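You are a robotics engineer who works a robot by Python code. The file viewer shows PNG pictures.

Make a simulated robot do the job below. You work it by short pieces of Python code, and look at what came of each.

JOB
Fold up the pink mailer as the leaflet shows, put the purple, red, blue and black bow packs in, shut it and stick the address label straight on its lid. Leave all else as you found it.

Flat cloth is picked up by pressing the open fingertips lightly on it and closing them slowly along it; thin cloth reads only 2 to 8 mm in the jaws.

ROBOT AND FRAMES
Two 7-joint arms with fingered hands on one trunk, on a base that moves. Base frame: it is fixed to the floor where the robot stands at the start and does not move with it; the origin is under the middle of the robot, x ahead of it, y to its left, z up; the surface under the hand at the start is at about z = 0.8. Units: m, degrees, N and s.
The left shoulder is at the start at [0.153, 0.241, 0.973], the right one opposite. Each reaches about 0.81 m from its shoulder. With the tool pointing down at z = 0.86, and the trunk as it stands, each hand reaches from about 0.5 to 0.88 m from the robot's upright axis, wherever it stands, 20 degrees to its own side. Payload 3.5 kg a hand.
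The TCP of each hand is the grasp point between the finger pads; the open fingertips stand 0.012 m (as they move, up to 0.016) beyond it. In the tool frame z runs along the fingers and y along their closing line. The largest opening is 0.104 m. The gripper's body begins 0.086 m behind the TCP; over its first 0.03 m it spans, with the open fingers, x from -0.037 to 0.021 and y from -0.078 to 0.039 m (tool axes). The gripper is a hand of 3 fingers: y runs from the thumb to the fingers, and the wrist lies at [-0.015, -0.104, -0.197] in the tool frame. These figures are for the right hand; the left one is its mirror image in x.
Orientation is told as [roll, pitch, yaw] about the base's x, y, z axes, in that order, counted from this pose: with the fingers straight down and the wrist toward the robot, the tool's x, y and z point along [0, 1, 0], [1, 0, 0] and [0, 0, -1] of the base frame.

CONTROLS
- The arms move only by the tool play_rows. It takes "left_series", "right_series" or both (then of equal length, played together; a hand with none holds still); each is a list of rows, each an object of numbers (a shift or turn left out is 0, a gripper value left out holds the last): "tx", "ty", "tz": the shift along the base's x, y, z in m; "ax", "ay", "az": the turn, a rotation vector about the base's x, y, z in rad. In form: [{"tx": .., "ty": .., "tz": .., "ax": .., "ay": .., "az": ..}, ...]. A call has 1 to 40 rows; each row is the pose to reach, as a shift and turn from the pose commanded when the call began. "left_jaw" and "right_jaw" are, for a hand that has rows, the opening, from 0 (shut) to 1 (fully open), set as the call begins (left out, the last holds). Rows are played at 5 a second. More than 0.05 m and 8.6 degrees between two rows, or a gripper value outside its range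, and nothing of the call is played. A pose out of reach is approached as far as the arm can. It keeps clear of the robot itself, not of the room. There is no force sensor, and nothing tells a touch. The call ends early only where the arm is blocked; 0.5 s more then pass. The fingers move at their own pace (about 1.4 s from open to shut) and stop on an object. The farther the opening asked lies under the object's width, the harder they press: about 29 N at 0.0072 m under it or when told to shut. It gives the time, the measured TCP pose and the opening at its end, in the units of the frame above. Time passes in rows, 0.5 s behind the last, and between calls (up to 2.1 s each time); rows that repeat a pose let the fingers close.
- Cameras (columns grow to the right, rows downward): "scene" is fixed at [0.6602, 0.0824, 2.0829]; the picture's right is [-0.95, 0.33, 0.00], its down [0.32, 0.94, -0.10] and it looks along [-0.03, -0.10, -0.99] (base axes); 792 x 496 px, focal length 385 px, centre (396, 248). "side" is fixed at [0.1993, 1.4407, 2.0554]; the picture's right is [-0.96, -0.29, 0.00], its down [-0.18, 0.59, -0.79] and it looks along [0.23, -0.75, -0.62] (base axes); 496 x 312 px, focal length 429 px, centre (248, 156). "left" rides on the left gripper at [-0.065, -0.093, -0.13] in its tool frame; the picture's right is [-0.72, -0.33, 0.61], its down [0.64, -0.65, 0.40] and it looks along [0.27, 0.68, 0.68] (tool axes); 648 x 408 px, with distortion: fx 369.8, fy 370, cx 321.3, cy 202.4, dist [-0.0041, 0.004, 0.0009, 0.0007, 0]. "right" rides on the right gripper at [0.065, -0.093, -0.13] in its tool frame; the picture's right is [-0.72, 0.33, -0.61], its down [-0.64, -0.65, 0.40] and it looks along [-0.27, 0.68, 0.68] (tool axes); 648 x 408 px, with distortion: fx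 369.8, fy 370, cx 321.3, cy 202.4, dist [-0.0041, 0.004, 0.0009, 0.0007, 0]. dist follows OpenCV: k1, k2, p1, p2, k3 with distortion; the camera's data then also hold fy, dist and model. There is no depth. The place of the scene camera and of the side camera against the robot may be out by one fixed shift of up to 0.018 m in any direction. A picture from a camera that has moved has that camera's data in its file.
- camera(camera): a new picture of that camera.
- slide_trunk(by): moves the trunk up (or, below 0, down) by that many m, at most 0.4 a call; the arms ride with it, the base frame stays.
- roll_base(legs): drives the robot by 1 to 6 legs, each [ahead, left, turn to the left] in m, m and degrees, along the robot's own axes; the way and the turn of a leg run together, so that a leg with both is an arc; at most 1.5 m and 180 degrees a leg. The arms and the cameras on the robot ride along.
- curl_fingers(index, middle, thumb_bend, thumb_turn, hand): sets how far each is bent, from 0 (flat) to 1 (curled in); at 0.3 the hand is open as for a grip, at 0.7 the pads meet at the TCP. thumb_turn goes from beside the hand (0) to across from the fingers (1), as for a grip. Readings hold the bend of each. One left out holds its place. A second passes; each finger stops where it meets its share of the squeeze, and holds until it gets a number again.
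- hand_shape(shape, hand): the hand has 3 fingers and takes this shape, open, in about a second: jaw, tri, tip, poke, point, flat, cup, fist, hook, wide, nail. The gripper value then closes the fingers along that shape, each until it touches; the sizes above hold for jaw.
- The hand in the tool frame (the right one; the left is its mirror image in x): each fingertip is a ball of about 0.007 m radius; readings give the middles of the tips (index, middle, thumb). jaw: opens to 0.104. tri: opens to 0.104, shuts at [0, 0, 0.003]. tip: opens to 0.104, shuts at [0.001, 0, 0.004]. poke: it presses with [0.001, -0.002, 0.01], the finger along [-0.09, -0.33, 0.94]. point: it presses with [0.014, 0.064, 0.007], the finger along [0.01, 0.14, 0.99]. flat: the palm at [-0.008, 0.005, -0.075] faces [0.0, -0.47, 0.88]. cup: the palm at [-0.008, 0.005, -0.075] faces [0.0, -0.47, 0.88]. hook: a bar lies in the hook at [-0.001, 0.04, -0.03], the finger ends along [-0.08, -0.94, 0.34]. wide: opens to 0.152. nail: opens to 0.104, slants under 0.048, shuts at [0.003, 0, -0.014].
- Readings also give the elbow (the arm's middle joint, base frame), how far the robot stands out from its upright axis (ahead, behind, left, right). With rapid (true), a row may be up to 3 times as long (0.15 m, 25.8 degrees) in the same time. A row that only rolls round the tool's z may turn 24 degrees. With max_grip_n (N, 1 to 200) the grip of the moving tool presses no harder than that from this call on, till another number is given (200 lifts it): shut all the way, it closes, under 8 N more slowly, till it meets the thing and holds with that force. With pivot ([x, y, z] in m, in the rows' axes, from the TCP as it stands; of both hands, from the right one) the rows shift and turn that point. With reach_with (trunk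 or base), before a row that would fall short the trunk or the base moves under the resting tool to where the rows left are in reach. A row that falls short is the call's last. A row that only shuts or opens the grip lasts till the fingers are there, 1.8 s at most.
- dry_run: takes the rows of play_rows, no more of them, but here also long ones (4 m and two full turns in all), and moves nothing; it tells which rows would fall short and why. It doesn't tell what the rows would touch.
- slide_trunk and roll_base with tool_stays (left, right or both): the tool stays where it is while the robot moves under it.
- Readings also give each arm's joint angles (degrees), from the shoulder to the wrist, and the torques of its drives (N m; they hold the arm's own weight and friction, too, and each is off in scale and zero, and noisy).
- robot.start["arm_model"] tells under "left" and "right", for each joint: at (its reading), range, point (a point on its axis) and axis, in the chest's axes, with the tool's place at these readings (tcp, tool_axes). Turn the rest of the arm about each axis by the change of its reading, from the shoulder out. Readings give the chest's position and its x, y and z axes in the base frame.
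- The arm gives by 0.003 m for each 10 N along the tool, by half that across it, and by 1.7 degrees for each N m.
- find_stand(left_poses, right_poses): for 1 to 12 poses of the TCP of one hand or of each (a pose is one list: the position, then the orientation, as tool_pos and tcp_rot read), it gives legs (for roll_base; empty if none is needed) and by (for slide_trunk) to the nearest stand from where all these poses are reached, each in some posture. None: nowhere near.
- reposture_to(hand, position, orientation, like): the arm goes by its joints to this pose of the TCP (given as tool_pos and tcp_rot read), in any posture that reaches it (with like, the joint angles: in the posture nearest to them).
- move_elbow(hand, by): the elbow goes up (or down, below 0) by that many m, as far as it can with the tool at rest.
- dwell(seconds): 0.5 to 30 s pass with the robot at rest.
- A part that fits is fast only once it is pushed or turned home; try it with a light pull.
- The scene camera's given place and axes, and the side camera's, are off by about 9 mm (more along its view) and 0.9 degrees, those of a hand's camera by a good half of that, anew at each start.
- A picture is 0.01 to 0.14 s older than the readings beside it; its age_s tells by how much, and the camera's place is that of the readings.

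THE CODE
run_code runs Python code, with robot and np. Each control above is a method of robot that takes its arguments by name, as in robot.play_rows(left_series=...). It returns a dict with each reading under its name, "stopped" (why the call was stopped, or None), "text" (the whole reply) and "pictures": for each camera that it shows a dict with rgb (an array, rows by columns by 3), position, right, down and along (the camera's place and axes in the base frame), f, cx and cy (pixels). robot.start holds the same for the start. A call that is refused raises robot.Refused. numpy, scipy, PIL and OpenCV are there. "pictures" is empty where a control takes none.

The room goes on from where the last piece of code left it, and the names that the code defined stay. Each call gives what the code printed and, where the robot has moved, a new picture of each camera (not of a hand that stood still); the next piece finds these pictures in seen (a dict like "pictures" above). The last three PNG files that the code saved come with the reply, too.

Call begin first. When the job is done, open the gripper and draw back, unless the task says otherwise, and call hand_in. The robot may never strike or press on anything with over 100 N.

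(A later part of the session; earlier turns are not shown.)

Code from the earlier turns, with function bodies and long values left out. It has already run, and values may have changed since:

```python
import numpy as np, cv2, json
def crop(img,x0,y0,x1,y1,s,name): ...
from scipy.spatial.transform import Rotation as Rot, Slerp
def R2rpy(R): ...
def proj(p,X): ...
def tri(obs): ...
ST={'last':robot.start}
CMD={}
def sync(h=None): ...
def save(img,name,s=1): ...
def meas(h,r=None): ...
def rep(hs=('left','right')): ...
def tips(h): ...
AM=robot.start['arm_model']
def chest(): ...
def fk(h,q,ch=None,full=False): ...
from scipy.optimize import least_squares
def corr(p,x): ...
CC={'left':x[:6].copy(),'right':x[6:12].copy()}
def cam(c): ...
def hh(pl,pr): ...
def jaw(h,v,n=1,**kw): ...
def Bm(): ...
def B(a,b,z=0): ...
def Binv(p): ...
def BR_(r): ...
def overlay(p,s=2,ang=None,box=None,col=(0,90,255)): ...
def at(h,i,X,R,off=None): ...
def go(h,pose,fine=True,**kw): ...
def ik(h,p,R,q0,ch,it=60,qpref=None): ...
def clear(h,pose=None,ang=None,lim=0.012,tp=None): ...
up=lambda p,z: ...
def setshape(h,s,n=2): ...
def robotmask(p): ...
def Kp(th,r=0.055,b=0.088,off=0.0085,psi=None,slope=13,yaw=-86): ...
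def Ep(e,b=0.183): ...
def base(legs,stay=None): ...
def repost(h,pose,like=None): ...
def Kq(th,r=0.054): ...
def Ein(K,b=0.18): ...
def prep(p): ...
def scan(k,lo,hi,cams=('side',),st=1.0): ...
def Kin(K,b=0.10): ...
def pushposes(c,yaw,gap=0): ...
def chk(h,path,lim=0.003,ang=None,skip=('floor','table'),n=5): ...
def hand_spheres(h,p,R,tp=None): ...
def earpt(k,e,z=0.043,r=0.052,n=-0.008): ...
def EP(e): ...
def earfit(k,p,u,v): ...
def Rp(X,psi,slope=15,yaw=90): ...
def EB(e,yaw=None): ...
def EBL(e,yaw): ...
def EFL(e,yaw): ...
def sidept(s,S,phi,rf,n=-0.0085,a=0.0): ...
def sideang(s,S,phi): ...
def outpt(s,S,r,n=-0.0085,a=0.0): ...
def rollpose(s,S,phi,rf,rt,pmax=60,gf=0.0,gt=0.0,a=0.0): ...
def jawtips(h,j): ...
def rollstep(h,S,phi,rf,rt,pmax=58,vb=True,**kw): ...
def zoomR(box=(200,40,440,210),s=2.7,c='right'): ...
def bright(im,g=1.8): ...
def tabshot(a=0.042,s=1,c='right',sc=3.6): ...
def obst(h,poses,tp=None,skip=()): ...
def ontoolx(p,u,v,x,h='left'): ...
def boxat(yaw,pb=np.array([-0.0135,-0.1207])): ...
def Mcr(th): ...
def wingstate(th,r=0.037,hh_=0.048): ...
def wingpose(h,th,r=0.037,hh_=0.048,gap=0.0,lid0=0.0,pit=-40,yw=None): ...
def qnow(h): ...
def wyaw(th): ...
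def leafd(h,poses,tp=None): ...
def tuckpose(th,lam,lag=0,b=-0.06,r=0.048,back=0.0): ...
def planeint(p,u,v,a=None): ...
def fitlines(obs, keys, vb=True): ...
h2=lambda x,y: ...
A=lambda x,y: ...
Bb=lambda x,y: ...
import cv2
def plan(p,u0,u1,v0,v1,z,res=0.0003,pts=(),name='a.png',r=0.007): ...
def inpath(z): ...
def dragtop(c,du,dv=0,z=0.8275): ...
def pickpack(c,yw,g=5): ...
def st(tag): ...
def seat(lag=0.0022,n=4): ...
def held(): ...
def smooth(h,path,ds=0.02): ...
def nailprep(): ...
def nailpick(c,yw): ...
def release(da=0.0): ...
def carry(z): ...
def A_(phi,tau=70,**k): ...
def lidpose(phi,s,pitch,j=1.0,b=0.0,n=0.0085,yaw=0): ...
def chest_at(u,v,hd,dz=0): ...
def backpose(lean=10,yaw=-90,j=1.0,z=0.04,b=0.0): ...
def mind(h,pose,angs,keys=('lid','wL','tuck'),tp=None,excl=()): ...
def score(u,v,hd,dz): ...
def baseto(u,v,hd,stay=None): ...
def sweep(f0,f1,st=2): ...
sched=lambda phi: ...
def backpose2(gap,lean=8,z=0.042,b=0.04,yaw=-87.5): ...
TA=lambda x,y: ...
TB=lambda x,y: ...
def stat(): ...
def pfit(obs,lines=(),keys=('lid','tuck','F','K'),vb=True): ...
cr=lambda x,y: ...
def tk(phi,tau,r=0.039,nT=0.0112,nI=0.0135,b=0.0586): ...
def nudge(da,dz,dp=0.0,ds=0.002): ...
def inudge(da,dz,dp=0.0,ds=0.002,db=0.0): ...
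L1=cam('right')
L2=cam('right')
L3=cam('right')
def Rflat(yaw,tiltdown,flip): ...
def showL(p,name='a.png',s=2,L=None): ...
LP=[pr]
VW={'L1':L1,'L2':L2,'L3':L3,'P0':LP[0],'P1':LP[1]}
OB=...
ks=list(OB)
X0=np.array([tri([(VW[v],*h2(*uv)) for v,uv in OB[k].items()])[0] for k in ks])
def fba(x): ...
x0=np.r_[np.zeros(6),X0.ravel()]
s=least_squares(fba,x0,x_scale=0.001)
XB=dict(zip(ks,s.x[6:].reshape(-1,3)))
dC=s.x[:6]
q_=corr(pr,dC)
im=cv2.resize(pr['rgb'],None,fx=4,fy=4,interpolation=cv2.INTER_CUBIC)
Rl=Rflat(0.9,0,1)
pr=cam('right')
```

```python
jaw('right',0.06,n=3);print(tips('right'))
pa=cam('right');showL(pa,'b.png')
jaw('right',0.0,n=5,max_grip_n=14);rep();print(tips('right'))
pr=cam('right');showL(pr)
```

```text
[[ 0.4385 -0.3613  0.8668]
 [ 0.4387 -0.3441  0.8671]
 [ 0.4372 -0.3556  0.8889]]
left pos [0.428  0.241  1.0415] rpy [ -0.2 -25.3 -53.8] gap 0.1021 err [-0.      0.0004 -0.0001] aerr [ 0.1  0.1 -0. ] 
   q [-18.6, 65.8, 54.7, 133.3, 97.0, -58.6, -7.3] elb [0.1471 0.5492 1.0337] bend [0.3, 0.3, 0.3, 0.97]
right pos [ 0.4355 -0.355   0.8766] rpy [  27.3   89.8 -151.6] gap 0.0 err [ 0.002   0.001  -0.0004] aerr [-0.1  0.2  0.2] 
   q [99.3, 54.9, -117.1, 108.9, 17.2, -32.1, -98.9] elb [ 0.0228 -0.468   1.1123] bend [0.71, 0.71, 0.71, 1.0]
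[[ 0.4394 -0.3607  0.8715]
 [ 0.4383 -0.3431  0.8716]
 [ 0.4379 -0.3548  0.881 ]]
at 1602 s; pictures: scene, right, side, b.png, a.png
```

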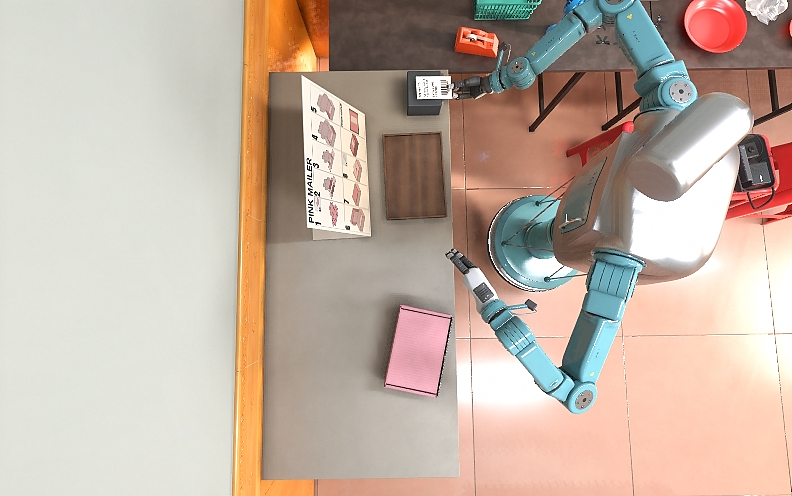

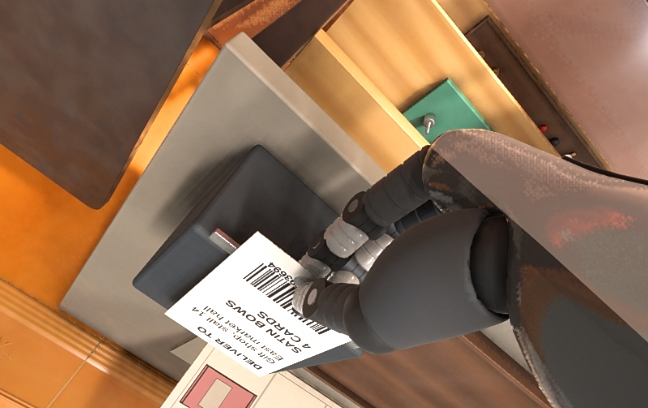

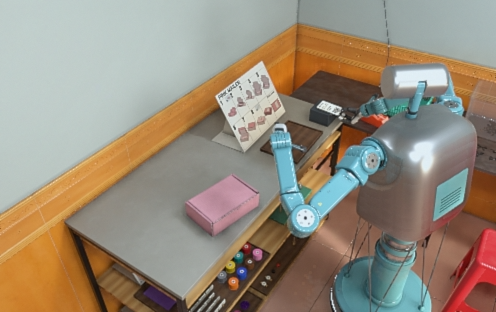

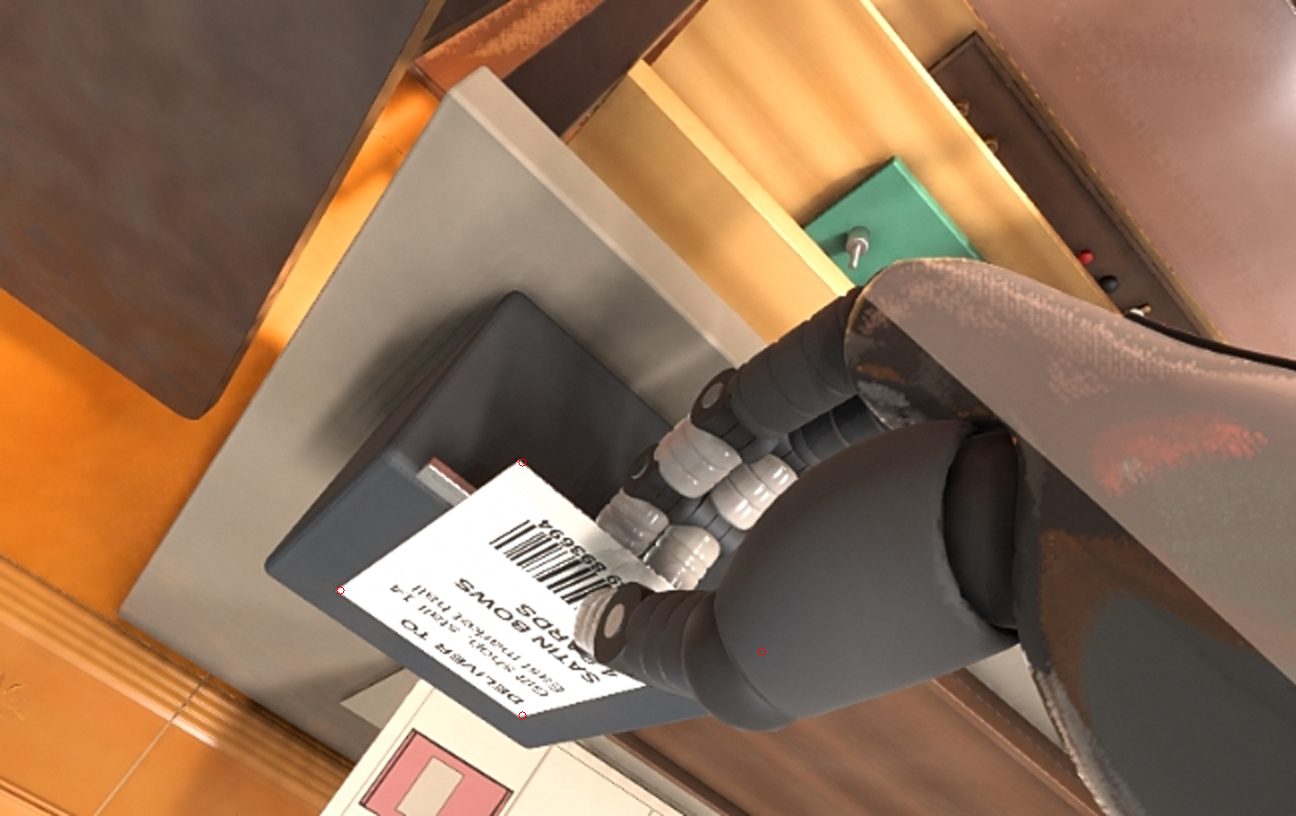

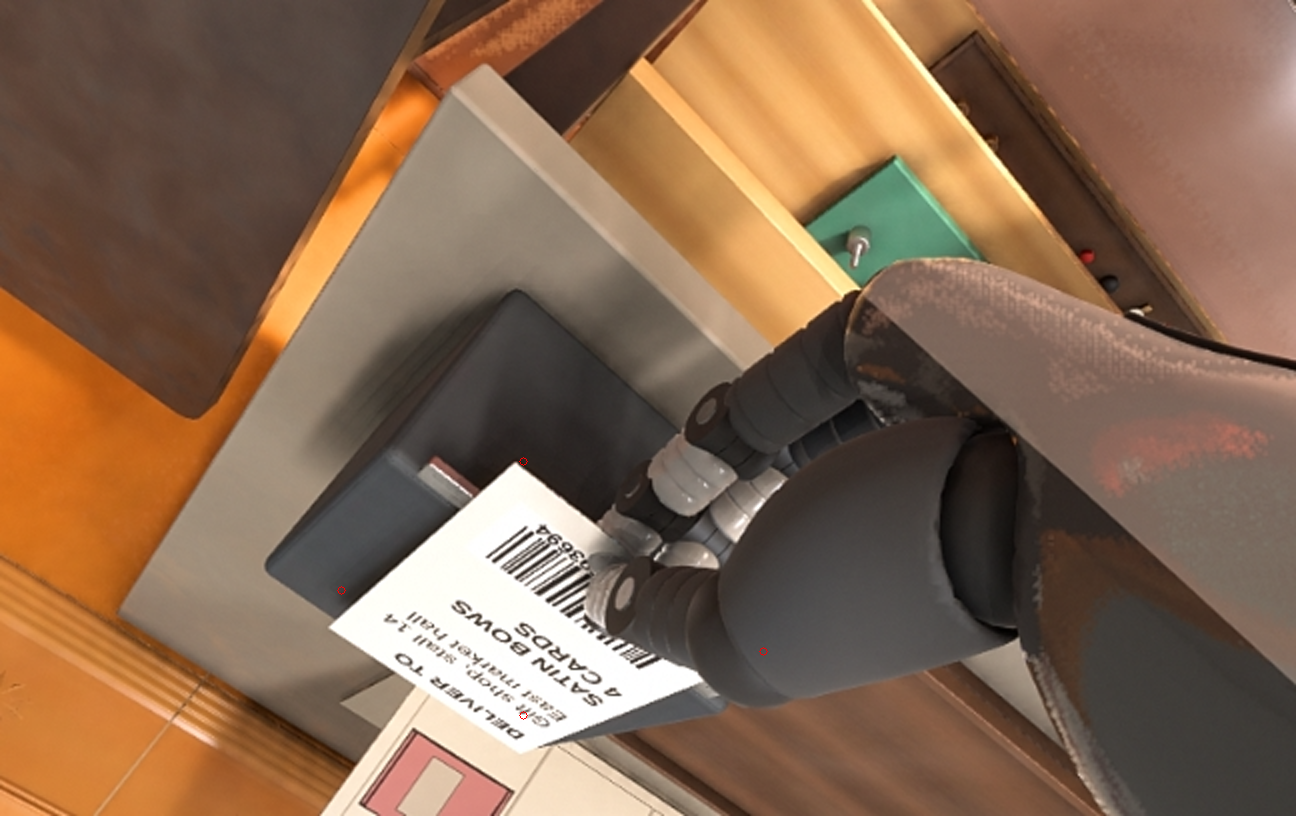

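```python
sync('right');p0_=CMD['right'][0].copy()
smooth('right',[(p0_+[0,0,0.012],Rl)],ds=0.004)
print(tips('right'));pa=cam('right');save(pa['rgb'],'b.png',2)
smooth('right',[(p0_+[-0.01,0,0.05],Rl)],ds=0.01)
rep();print(tips('right'));pr=cam('right');save(pr['rgb'],'a.png',2)
```

```text
[[ 0.4386 -0.3603  0.8829]
 [ 0.4376 -0.3427  0.883 ]
 [ 0.4371 -0.3544  0.8924]]
left pos [0.428  0.241  1.0415] rpy [ -0.2 -25.3 -53.8] gap 0.1021 err [-0.      0.0004 -0.0001] aerr [ 0.1  0.1 -0. ] 
   q [-18.7, 65.8, 54.5, 133.3, 96.9, -58.4, -7.5] elb [0.1466 0.5477 1.0345] bend [0.3, 0.3, 0.3, 0.97]
right pos [ 0.4249 -0.3547  0.9265] rpy [  37.8   89.8 -141.8] gap 0.0 err [-0.0006  0.0003 -0.0001] aerr [-0.1  0.2 -0.5] 
   q [109.7, 58.0, -120.8, 115.3, 26.4, -34.6, -103.4] elb [ 0.0078 -0.4755  1.1433] bend [0.71, 0.71, 0.71, 1.0]
[[ 0.4287 -0.3605  0.9214]
 [ 0.4283 -0.3432  0.9218]
 [ 0.4273 -0.3546  0.9309]]
at 1605 s; pictures: scene, right, side, b.png, a.png
```

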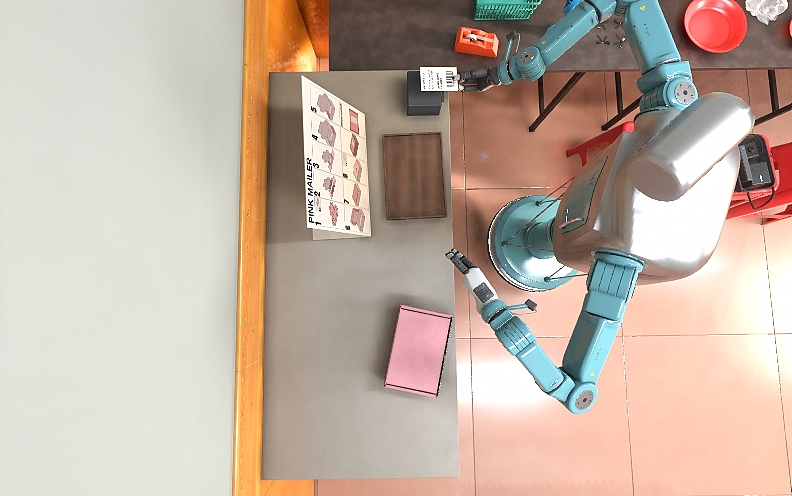

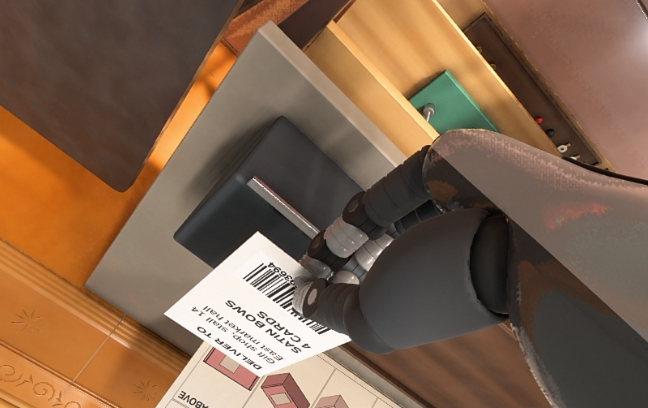

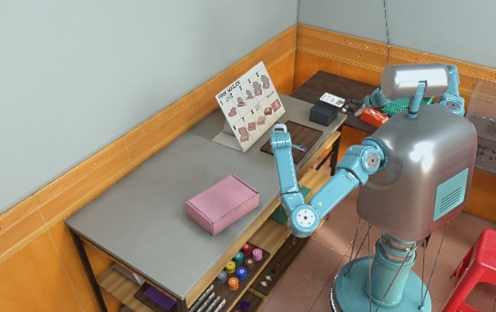

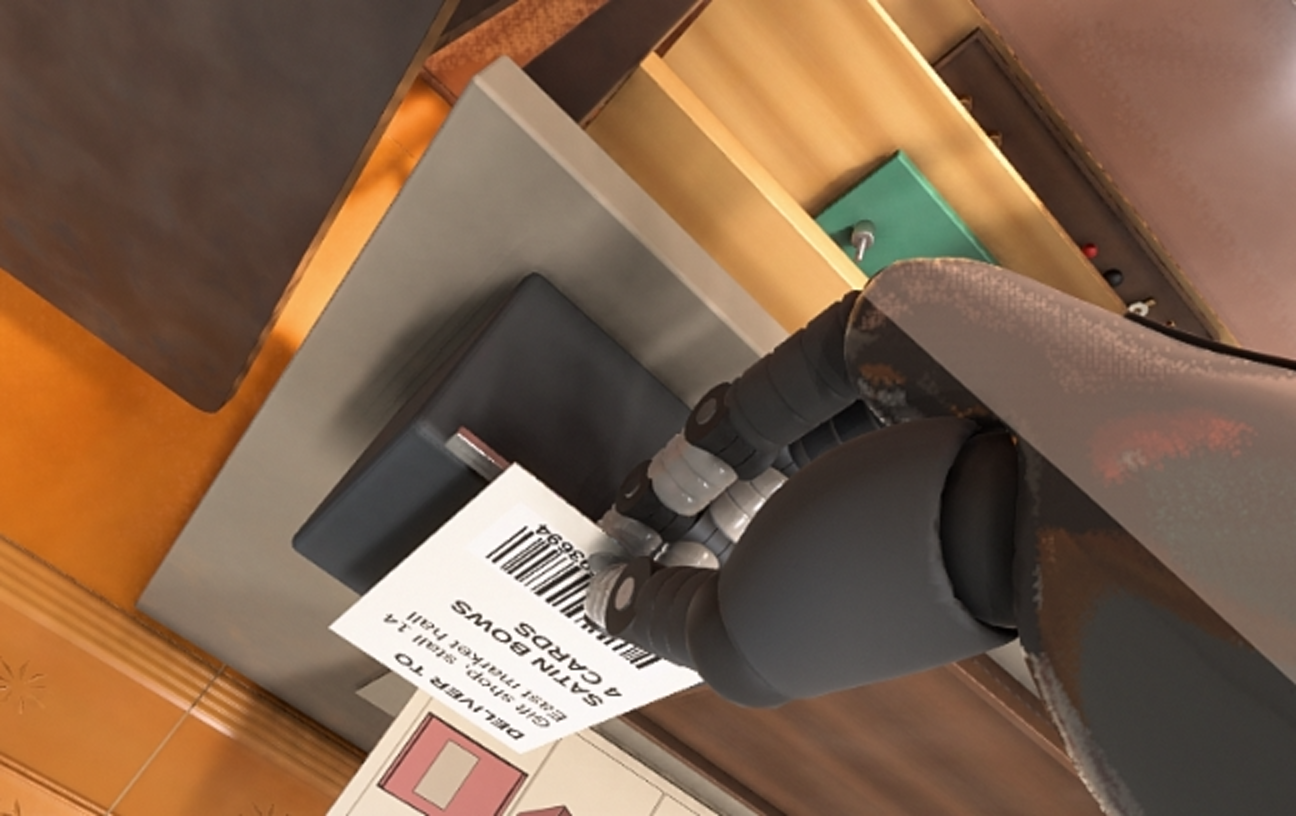

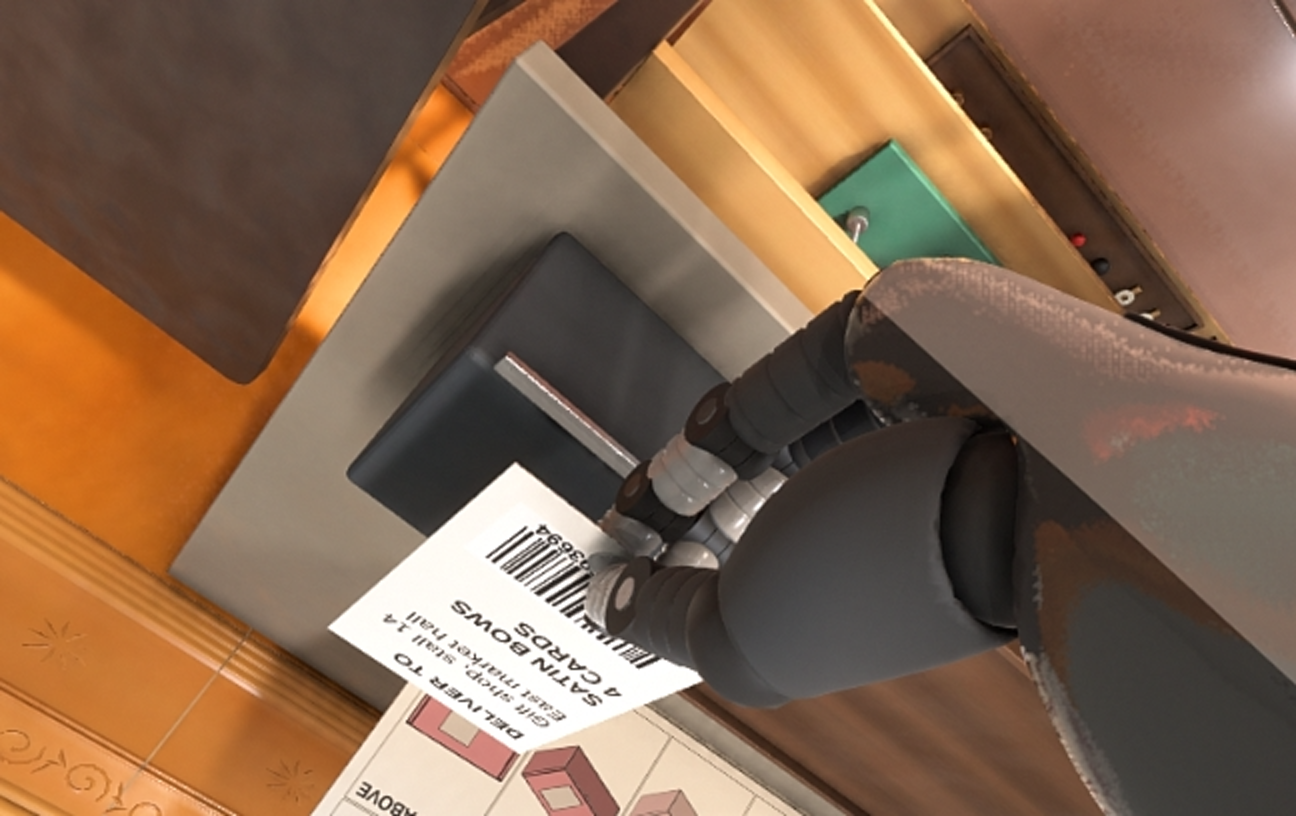

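```python
LL,LW=0.1137,0.0756
LM={'fl':np.array([LL/2,LW/2,0]),'fr':np.array([LL/2,-LW/2,0]),'nr':np.array([-LL/2,-LW/2,0]),'nl':np.array([-LL/2,LW/2,0])}
def lfit(obs,lines,T0):
    def T(x): return T0[0]+x[:3]/1000,Rot.from_rotvec(np.radians(x[3:])).as_matrix()@T0[1]
    def f(x):
        c,R=T(x);r=[]
        for p,k,uv in obs: r+=list(proj(p,c+R@LM[k])[0]-np.array(uv))
        for p,k1,k2,uv in lines:
            a,b=proj(p,np.array([c+R@LM[k1],c+R@LM[k2]]));d=(b-a)/np.linalg.norm(b-a);r.append(float(np.cross(d,np.array(uv)-a)))
        return np.r_[r,x[:3]*0.02,x[3:]*0.01]
    s=least_squares(f,np.zeros(6));return T(s.x),np.sqrt(np.mean(s.fun[:-6]**2))
ph,Rh=meas('right')
T0=(ph+np.array([0.048,0,0.005]),np.eye(3))
(cL,RL),e=lfit([(pr,'nr',h2(516,462)),(pr,'fr',h2(328,628)),(pr,'fl',h2(521,753))],[(pr,'fl','nl',h2(700,682)),(pr,'nr','nl',h2(595,523))],T0)
print(cL,Rot.from_matrix(RL).as_euler('xyz',degrees=True),e)
print('tips in label frame',((tips('right')-cL)@RL).round(4))
HL=(Rh.T@(cL-ph),Rh.T@RL)
crop(pr['rgb'],150,215,370,390,5,'a.png')
for k in LM: print(k,proj(pr,cL+RL@LM[k]))
print(ST['last'].keys())
```

```text
[ 0.4719 -0.3532  0.9342] [ 0.0837 -5.3024  2.744 ] 0.06851206368735203
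tips in label frame [[-0.0445 -0.0052 -0.0087]
 [-0.044   0.0121 -0.0084]
 [-0.0447  0.0008  0.0008]]
fl [[260.3082 376.3484]]
fr [[163.7055 313.6518]]
nr [[257.735  230.8343]]
nl [[383.3038 327.3077]]
dict_keys(['stopped', 'text', 'time', 'left_tool_pos', 'left_tcp_rot', 'left_finger_gap', 'left_shape', 'left_bend', 'left_fingertips', 'left_joint angles', 'left_joint torques', 'left_elbow', 'right_tool_pos', 'right_tcp_rot', 'right_finger_gap', 'right_shape', 'right_bend', 'right_fingertips', 'right_joint angles', 'right_joint torques', 'right_elbow', "right joints allow a turn about the tool's z of", 'trunk travel left (down, up)', 'robot x, y, heading', 'stands out', 'chest position', 'chest axes', 'pictures'])
at 1605 s; pictures: a.png
```

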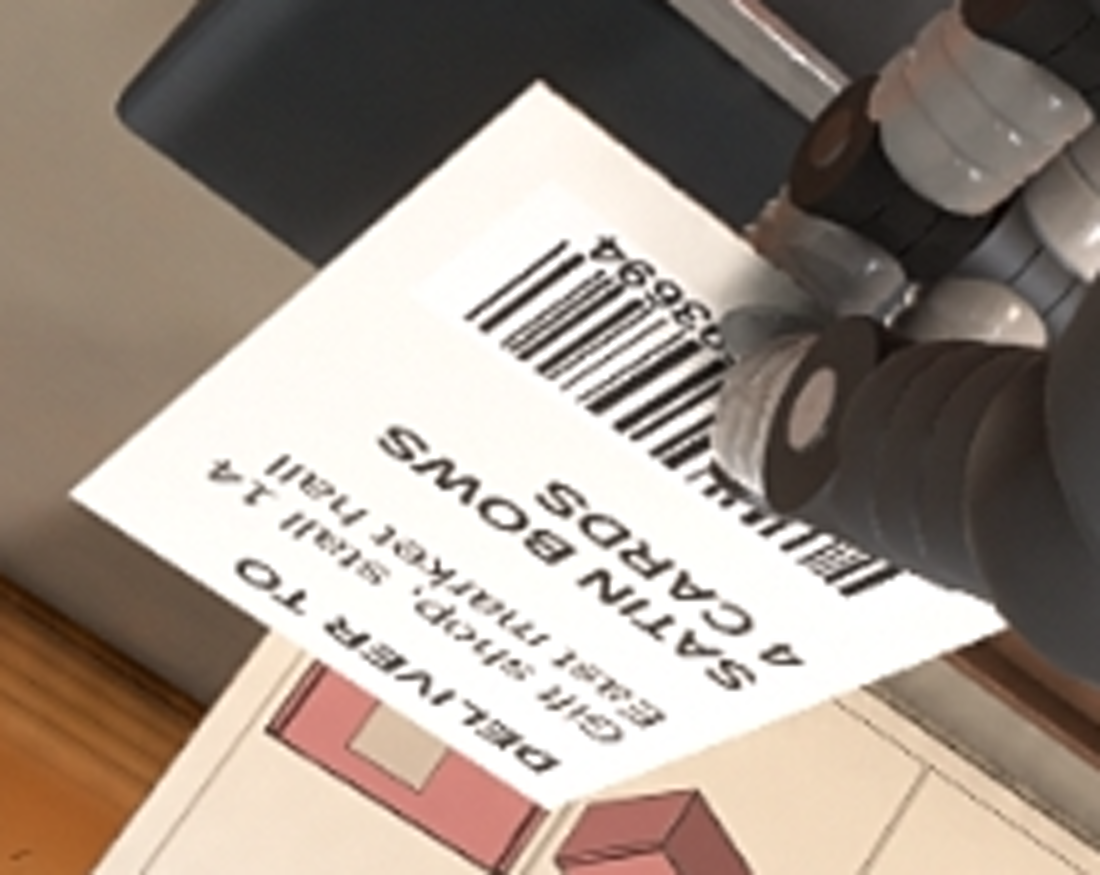

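```python
ZL=0.073
def labelpose(tilt,a=0.0,b=-0.021,dz=0.0,yaw=0.0):
    # label whose far edge lies at box (a+LL/2,b), dz above the lid
    R=Bm()@Rot.from_euler('z',yaw,degrees=True).as_matrix()@Rot.from_euler('y',tilt,degrees=True).as_matrix()
    far=B(a+LL/2,b,ZL+dz);return far-R@np.array([LL/2,0,0]),R
def handfor(c,R):
    Rh=R@HL[1].T;return c-Rh@HL[0],Rh
for t in (12,15,18,20,23):
    P=handfor(*labelpose(t));print(t,Binv(P[0]).round(4),clear('right',P,None,0.02))
PR=handfor(*labelpose(20));PRup=handfor(*labelpose(20,dz=0.08));PRback=(PR[0]+Bm()@[-0.08,0,0.04],PR[1])
print(ST['last']['trunk travel left (down, up)'],ST['last']['stands out'])
rg=np.array(AM['right']['range']);print(rg.T)
offP=np.array([-0.001,-0.002,0.003])
for (u,v,hd) in [(0.0,0.9,-27),(0.05,0.9,-35),(0.0,0.8,-27),(-0.05,0.8,-27),(-0.08,0.7,-20),(0.05,1.0,-35),(-0.05,0.9,-25),(0.0,0.85,-35)]:
    ch=chest_at(u,v,hd);out=[]
    for P in (PR,PRup,PRback):
        q,e=ik('right',*P,np.array([100,58,-110,112,25,-30,-105.]),ch);out.append((q.round(0),round(e,1)))
    print((u,v,hd),out[0],out[1][1],out[2])
    for rp in ([0,-35,-75],[0,-30,-90]):
        R=BR_(rp);P=(B(0.05,-0.021,0.085),R)
        q,e=ik('left',*P,qnow('left'),ch);print('     left',rp,q.round(0),round(e,1),'hh',hh(P,PR))
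```

```text
12 [-0.0459 -0.0202  0.0915] ['F-mid16 2', 'lid-mid17 4', 'tuck-idx11 4']
15 [-0.0448 -0.0202  0.0968] ['F-mid16 8', 'lid-mid17 11', 'tuck-mid17 11']
18 [-0.0434 -0.0202  0.1021] ['F-mid16 15', 'lid-mid17 18', 'tuck-mid17 18']
20 [-0.0424 -0.0202  0.1056] ['F-mid16 20']
23 [-0.0405 -0.0202  0.1107] []
[-0.228, 0.526] [0.638, 0.24, 0.594, 0.557]
[[ -66.  -23. -147.    2. -164. -115. -172.]
 [ 170.  147.  147.  144.  164.  115.  172.]]
(0.0, 0.9, -27) (array([ 102.,   39., -100.,  100.,   66.,  -65., -125.]), np.float64(0.0)) 0.0 (array([ 108.,   50.,  -99.,  121.,   67.,  -71., -117.]), np.float64(0.0))
     left [0, -35, -75] [-63. 144.  57. 102. 131.  11. -33.] 225.9 hh 0.07201993264721972
     left [0, -30, -90] [-63. 144.  58. 100.  96.   7.  -4.] 232.2 hh 0.07233417874631423
(0.05, 0.9, -35) (array([ 103.,   34., -100.,  103.,   66.,  -64., -124.]), np.float64(0.0)) 0.0 (array([ 109.,   45., -100.,  124.,   67.,  -70., -117.]), np.float64(0.0))
     left [0, -35, -75] [-63. 144.  54. 101. 140.  13. -39.] 156.2 hh 0.07201993264721972
     left [0, -30, -90] [-63. 144.  55.  99. 102.   7.  -7.] 161.2 hh 0.07233417874631423
(0.0, 0.8, -27) (array([ 103.,   27., -100.,  106.,   62.,  -71., -108.]), np.float64(0.0)) 0.0 (array([ 111.,   34., -102.,  126.,   65.,  -77.,  -97.]), np.float64(0.0))
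     left [0, -35, -75] [-63. 144.  53. 100. 119.  11. -21.] 137.8 hh 0.07201993264721972
     left [0, -30, -90] [-63. 144.  54.  98.  65.   8.  25.] 146.2 hh 0.07233417874631423
(-0.05, 0.8, -27) (array([ 101.,   20.,  -99.,   91.,   65.,  -69., -116.]), np.float64(0.0)) 0.0 (array([ 110.,   28., -101.,  114.,   67.,  -75., -103.]), np.float64(0.0))
     left [0, -35, -75] [-63. 144.  52.  95. 108.  10. -10.] 148.9 hh 0.07201993264721972
     left [0, -30, -90] [-63. 144.  53.  93.  56.  10.  34.] 158.9 hh 0.07233417874631423
(-0.08, 0.7, -20) (array([ 102.,   14.,  -99.,   90.,   63.,  -74., -104.]), np.float64(0.0)) 0.0 (array([ 112.,   18., -102.,  112.,   68.,  -79.,  -89.]), np.float64(0.0))
     left [0, -35, -75] [-63. 144.  51.  94.  81.  11.  14.] 133.9 hh 0.07201993264721972
     left [0, -30, -90] [-63. 144.  52.  91.  38.  14.  49.] 147.0 hh 0.07233417874631423
(0.05, 1.0, -35) (array([ 102.,   40., -100.,   91.,   74.,  -58., -145.]), np.float64(0.0)) 0.0 (array([ 107.,   54.,  -99.,  112.,   73.,  -64., -139.]), np.float64(0.0))
     left [0, -35, -75] [-63. 144.  58. 101. 146.  12. -44.] 246.7 hh 0.07201993264721972
     left [0, -30, -90] [-63. 144.  58.  99. 122.   7. -27.] 250.8 hh 0.07233417874631423
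(-0.05, 0.9, -25) (array([ 101.,   34.,  -98.,   88.,   68.,  -63., -130.]), np.float64(0.0)) 0.0 (array([ 108.,   45.,  -99.,  112.,   68.,  -70., -120.]), np.float64(0.0))
     left [0, -35, -75] [-63. 144.  58.  99. 127.  10. -29.] 251.7 hh 0.07201993264721972
     left [0, -30, -90] [-63. 144.  58.  98.  88.   7.   3.] 258.9 hh 0.07233417874631423
(0.0, 0.85, -35) (array([ 102.,   21.,  -99.,   94.,   66.,  -66., -121.]), np.float64(0.0)) 0.0 (array([ 109.,   31., -100.,  116.,   67.,  -71., -111.]), np.float64(0.0))
     left [0, -35, -75] [-63. 144.  51.  96. 123.  12. -22.] 116.9 hh 0.07201993264721972
     left [0, -30, -90] [-63. 144.  51.  93.  70.   9.  25.] 124.9 hh 0.07233417874631423
at 1605 s; pictures: none, as the robot has not moved
```

```python
print(fk('left',qnow('left'),None,True)[2].round(3));print(fk('right',qnow('right'),None,True)[2].round(3));print(chest()[0],R2rpy(BR_([0,-35,-75])))
seeds=[qnow('left'),np.array([-60,40,70,90,0,0,0.]),np.array([-90,60,90,90,-30,30,-50.]),np.array([-30,30,30,80,40,-40,-30.])]
print(np.array(AM['left']['range']).T)
def bestik(h,P,ch):
    return min([ik(h,*P,s,ch) for s in seeds],key=lambda t:t[1])
for (u,v,hd) in [(0.0,0.7,-27),(0.05,0.8,-35),(0.0,0.8,-40),(0.05,0.85,-45),(0.05,0.75,-35)]:
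    ch=chest_at(u,v,hd);out=[]
    for P in (PR,PRup,PRback):
        q,e=ik('right',*P,np.array([100,58,-110,112,25,-30,-105.]),ch);out.append((q.round(0),round(e,1)))
    print((u,v,hd),out[0],out[1][1],out[2])
    for rp in ([0,-35,-45],[0,-30,-70],[0,-45,-60]):
        R=BR_(rp);P=(B(0.05,-0.021,0.085),R)
        q,e=bestik('left',P,ch);print('     left',rp,q.round(0),round(e,1),'hh %.3f'%hh(P,PR))
```

```text
[[0.062 0.205 1.13 ]
 [0.085 0.268 1.13 ]
 [0.096 0.352 1.098]
 [0.148 0.548 1.033]
 [0.222 0.512 1.078]
 [0.335 0.394 1.173]
 [0.364 0.354 1.148]]
[[-0.057 -0.121  1.13 ]
 [-0.08  -0.184  1.13 ]
 [-0.061 -0.273  1.138]
 [ 0.007 -0.474  1.143]
 [ 0.089 -0.448  1.105]
 [ 0.227 -0.342  1.031]
 [ 0.271 -0.342  0.998]]
[-0.016   0.0484  1.1342] [ -0.     -35.     -87.0029]
[[ -66.  -23. -147.    2. -164. -115. -172.]
 [ 170.  147.  147.  144.  164.  115.  172.]]
(0.0, 0.7, -27) (array([ 103.,   12., -100.,  104.,   61.,  -77.,  -96.]), np.float64(0.0)) 0.0 (array([ 115.,   14., -103.,  123.,   68.,  -79.,  -80.]), np.float64(0.0))
     left [0, -35, -45] [ 35.   4. -22. 101.  19. -50.  -5.] 0.0 hh 0.006
     left [0, -30, -70] [ 47.   8. -18.  85.  57. -60. -37.] 0.0 hh 0.066
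     left [0, -45, -60] [ 35.   8. -17.  92.  58. -41. -39.] 0.0 hh 0.054
(0.05, 0.8, -35) (array([ 103.,   22., -101.,  109.,   62.,  -71., -107.]), np.float64(0.0)) 0.0 (array([ 112.,   29., -102.,  129.,   65.,  -76.,  -96.]), np.float64(0.0))
     left [0, -35, -45] [ 36.  -1. -27.  99.   1. -50.  10.] 0.0 hh 0.006
     left [0, -30, -70] [ 45.   6. -22.  89.  44. -56. -24.] 0.0 hh 0.066
     left [0, -45, -60] [ 34.   4. -21.  95.  36. -35. -22.] 0.0 hh 0.054
(0.0, 0.8, -40) (array([ 101.,    8.,  -98.,   89.,   65.,  -68., -118.]), np.float64(0.0)) 0.0 (array([ 110.,   17., -100.,  112.,   68.,  -72., -105.]), np.float64(0.0))
     left [0, -35, -45] [ 37.   3. -16.  97.   9. -49.   2.] 0.0 hh 0.006
     left [0, -30, -70] [ 60.  31. -48.  84.  63. -35. -11.] 0.0 hh 0.066
     left [0, -45, -60] [ 35.   9. -12.  91.  46. -36. -30.] 0.0 hh 0.054
(0.05, 0.85, -45) (array([ 102.,   14., -100.,   95.,   66.,  -65., -123.]), np.float64(0.0)) 0.0 (array([ 110.,   24., -100.,  117.,   68.,  -70., -112.]), np.float64(0.0))
     left [0, -35, -45] [ 35.   1. -19. 100.  -3. -51.  12.] 0.0 hh 0.006
     left [0, -30, -70] [ 44.  10. -17.  91.  40. -55. -19.] 0.0 hh 0.066
     left [0, -45, -60] [ 32.   5. -14.  97.  31. -35. -18.] 0.0 hh 0.054
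(0.05, 0.75, -35) (array([ 104.,   14., -101.,  110.,   61.,  -74.,  -99.]), np.float64(0.0)) 0.0 (array([ 115.,   19., -103.,  129.,   66.,  -77.,  -86.]), np.float64(0.0))
     left [0, -35, -45] [ 29.   2. -21. 109.   6. -53.   4.] 0.0 hh 0.006
     left [0, -30, -70] [ 40.  12. -19.  98.  47. -59. -23.] 0.0 hh 0.066
     left [0, -45, -60] [ 27.   8. -16. 104.  41. -39. -25.] 0.0 hh 0.054
at 1605 s; pictures: none, as the robot has not moved
```

```python
smooth('right',[(np.array([0.415,-0.345,1.0]),Rl)],ds=0.02)
baseto(0.02,0.77,-30)
rep();print(tips('right'))
pr=cam('right');save(pr['rgb'],'a.png',2)
```

```text
base [0.0186 0.7723] -29.8 []
left pos [0.5494 0.8502 1.0403] rpy [ -0.2 -25.2 -63.6] gap 0.1021 err [0. 0. 0.] aerr [0. 0. 0.] 
   q [-18.7, 65.8, 54.5, 133.3, 96.9, -58.4, -7.4] elb [0.3256 1.2021 1.0326] bend [0.3, 0.3, 0.3, 0.97]
right pos [0.4348 0.2744 1.0001] rpy [  34.1   89.9 -155.3] gap 0.0 err [0. 0. 0.] aerr [0. 0. 0.] 
   q [123.0, 60.4, -121.8, 121.9, 42.4, -39.3, -112.2] elb [-0.0049  0.2194  1.1821] bend [0.71, 0.7, 0.71, 1.0]
[[0.4372 0.2688 0.9956]
 [0.4404 0.2845 0.9952]
 [0.4372 0.2741 1.0045]]
at 1611 s; pictures: scene, right, left, side, a.png
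```

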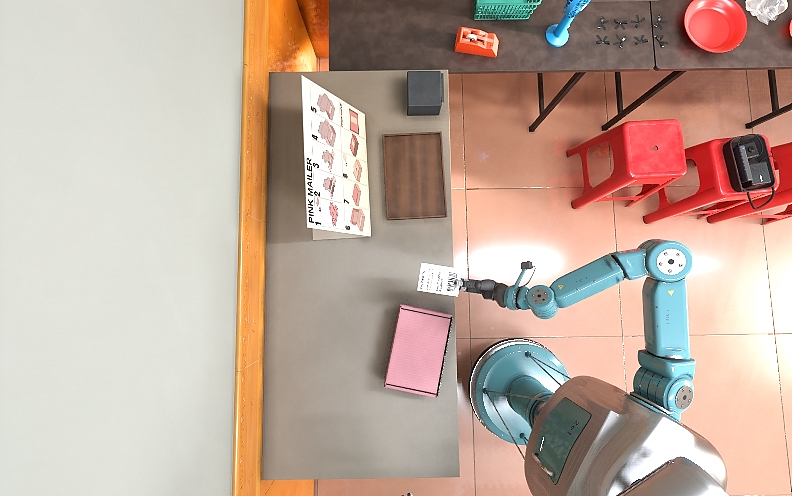

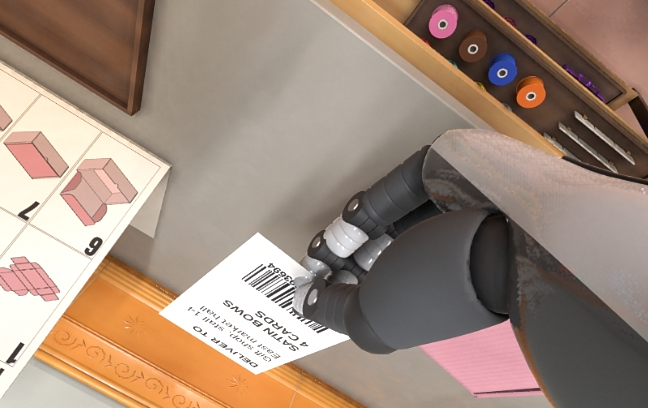

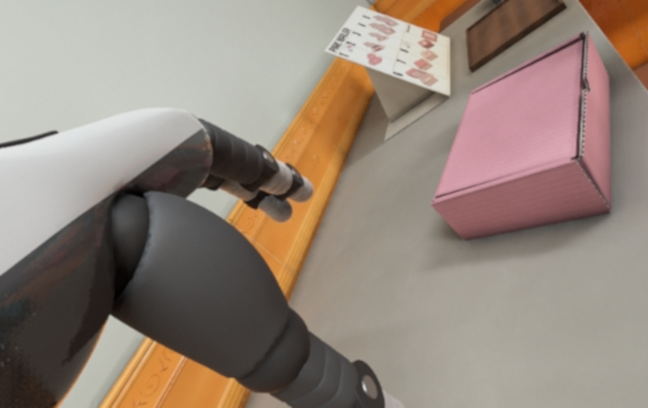

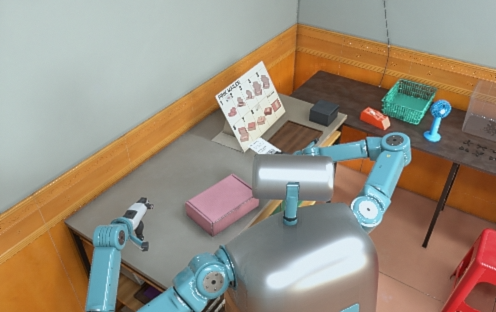

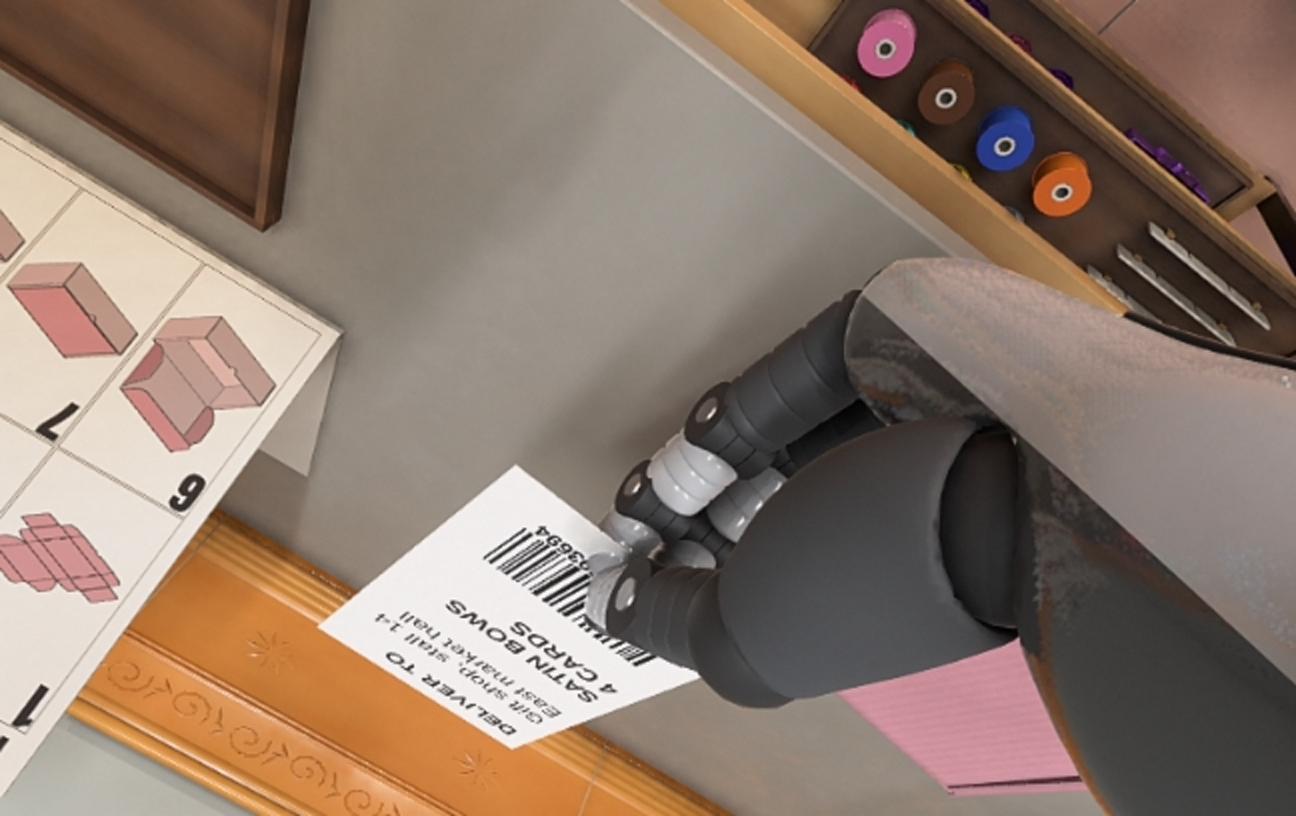

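```python
pl0=cam('left');ps0=cam('scene')
setshape('left','poke')
print(np.array(ST['last']['left_fingertips']))
RLp=BR_([0,-28,-68])
Ppin=at('left',0,B(0.05,-0.021,0.085),RLp)
Ph=at('left',0,B(0.06,0.14,0.19),RLp)
print(chk('left',[Ph,up(Ppin,0.05),Ppin]),hh(Ppin,PR),hh(Ph,PRup))
go('left',Ph);rep()
pl1=cam('left');save(overlay(pl1,2),'a.png');save(overlay(pl0,2),'b.png')
```

```text
left poke [0.71, 0.93, 1.0, 1.0] [[-0.0014, -0.0006, 0.0033], [0.0087, -0.0029, -0.0469], [-0.0062, -0.0033, -0.0403]]
[[-0.0014 -0.0006  0.0033]
 [ 0.0087 -0.0029 -0.0469]
 [-0.0062 -0.0033 -0.0403]]
left contacts {} | every row is in reach
True 0.05939686035967067 0.16430612067536546
left pos [0.6254 0.6039 0.9965] rpy [  0.6 -28.  -80.4] gap 0.0001 err [-0.0005  0.0008  0.0018] aerr [ 0.1 -0.5 -0.1] 
   q [-61.2, 125.8, 63.8, 99.8, 128.1, -13.9, -32.7] elb [0.4958 1.0363 1.1775] bend [0.71, 0.93, 1.0, 1.0]
right pos [0.4347 0.2744 1.0002] rpy [  37.5   89.9 -152. ] gap 0.0 err [-0.0001  0.0001  0.0001] aerr [-0.  -0.  -0.1] 
   q [123.0, 60.4, -121.8, 121.9, 42.4, -39.3, -112.2] elb [-0.0049  0.2194  1.1821] bend [0.71, 0.7, 0.71, 1.0]
at 1618 s; pictures: scene, right, left, side, a.png, b.png
```

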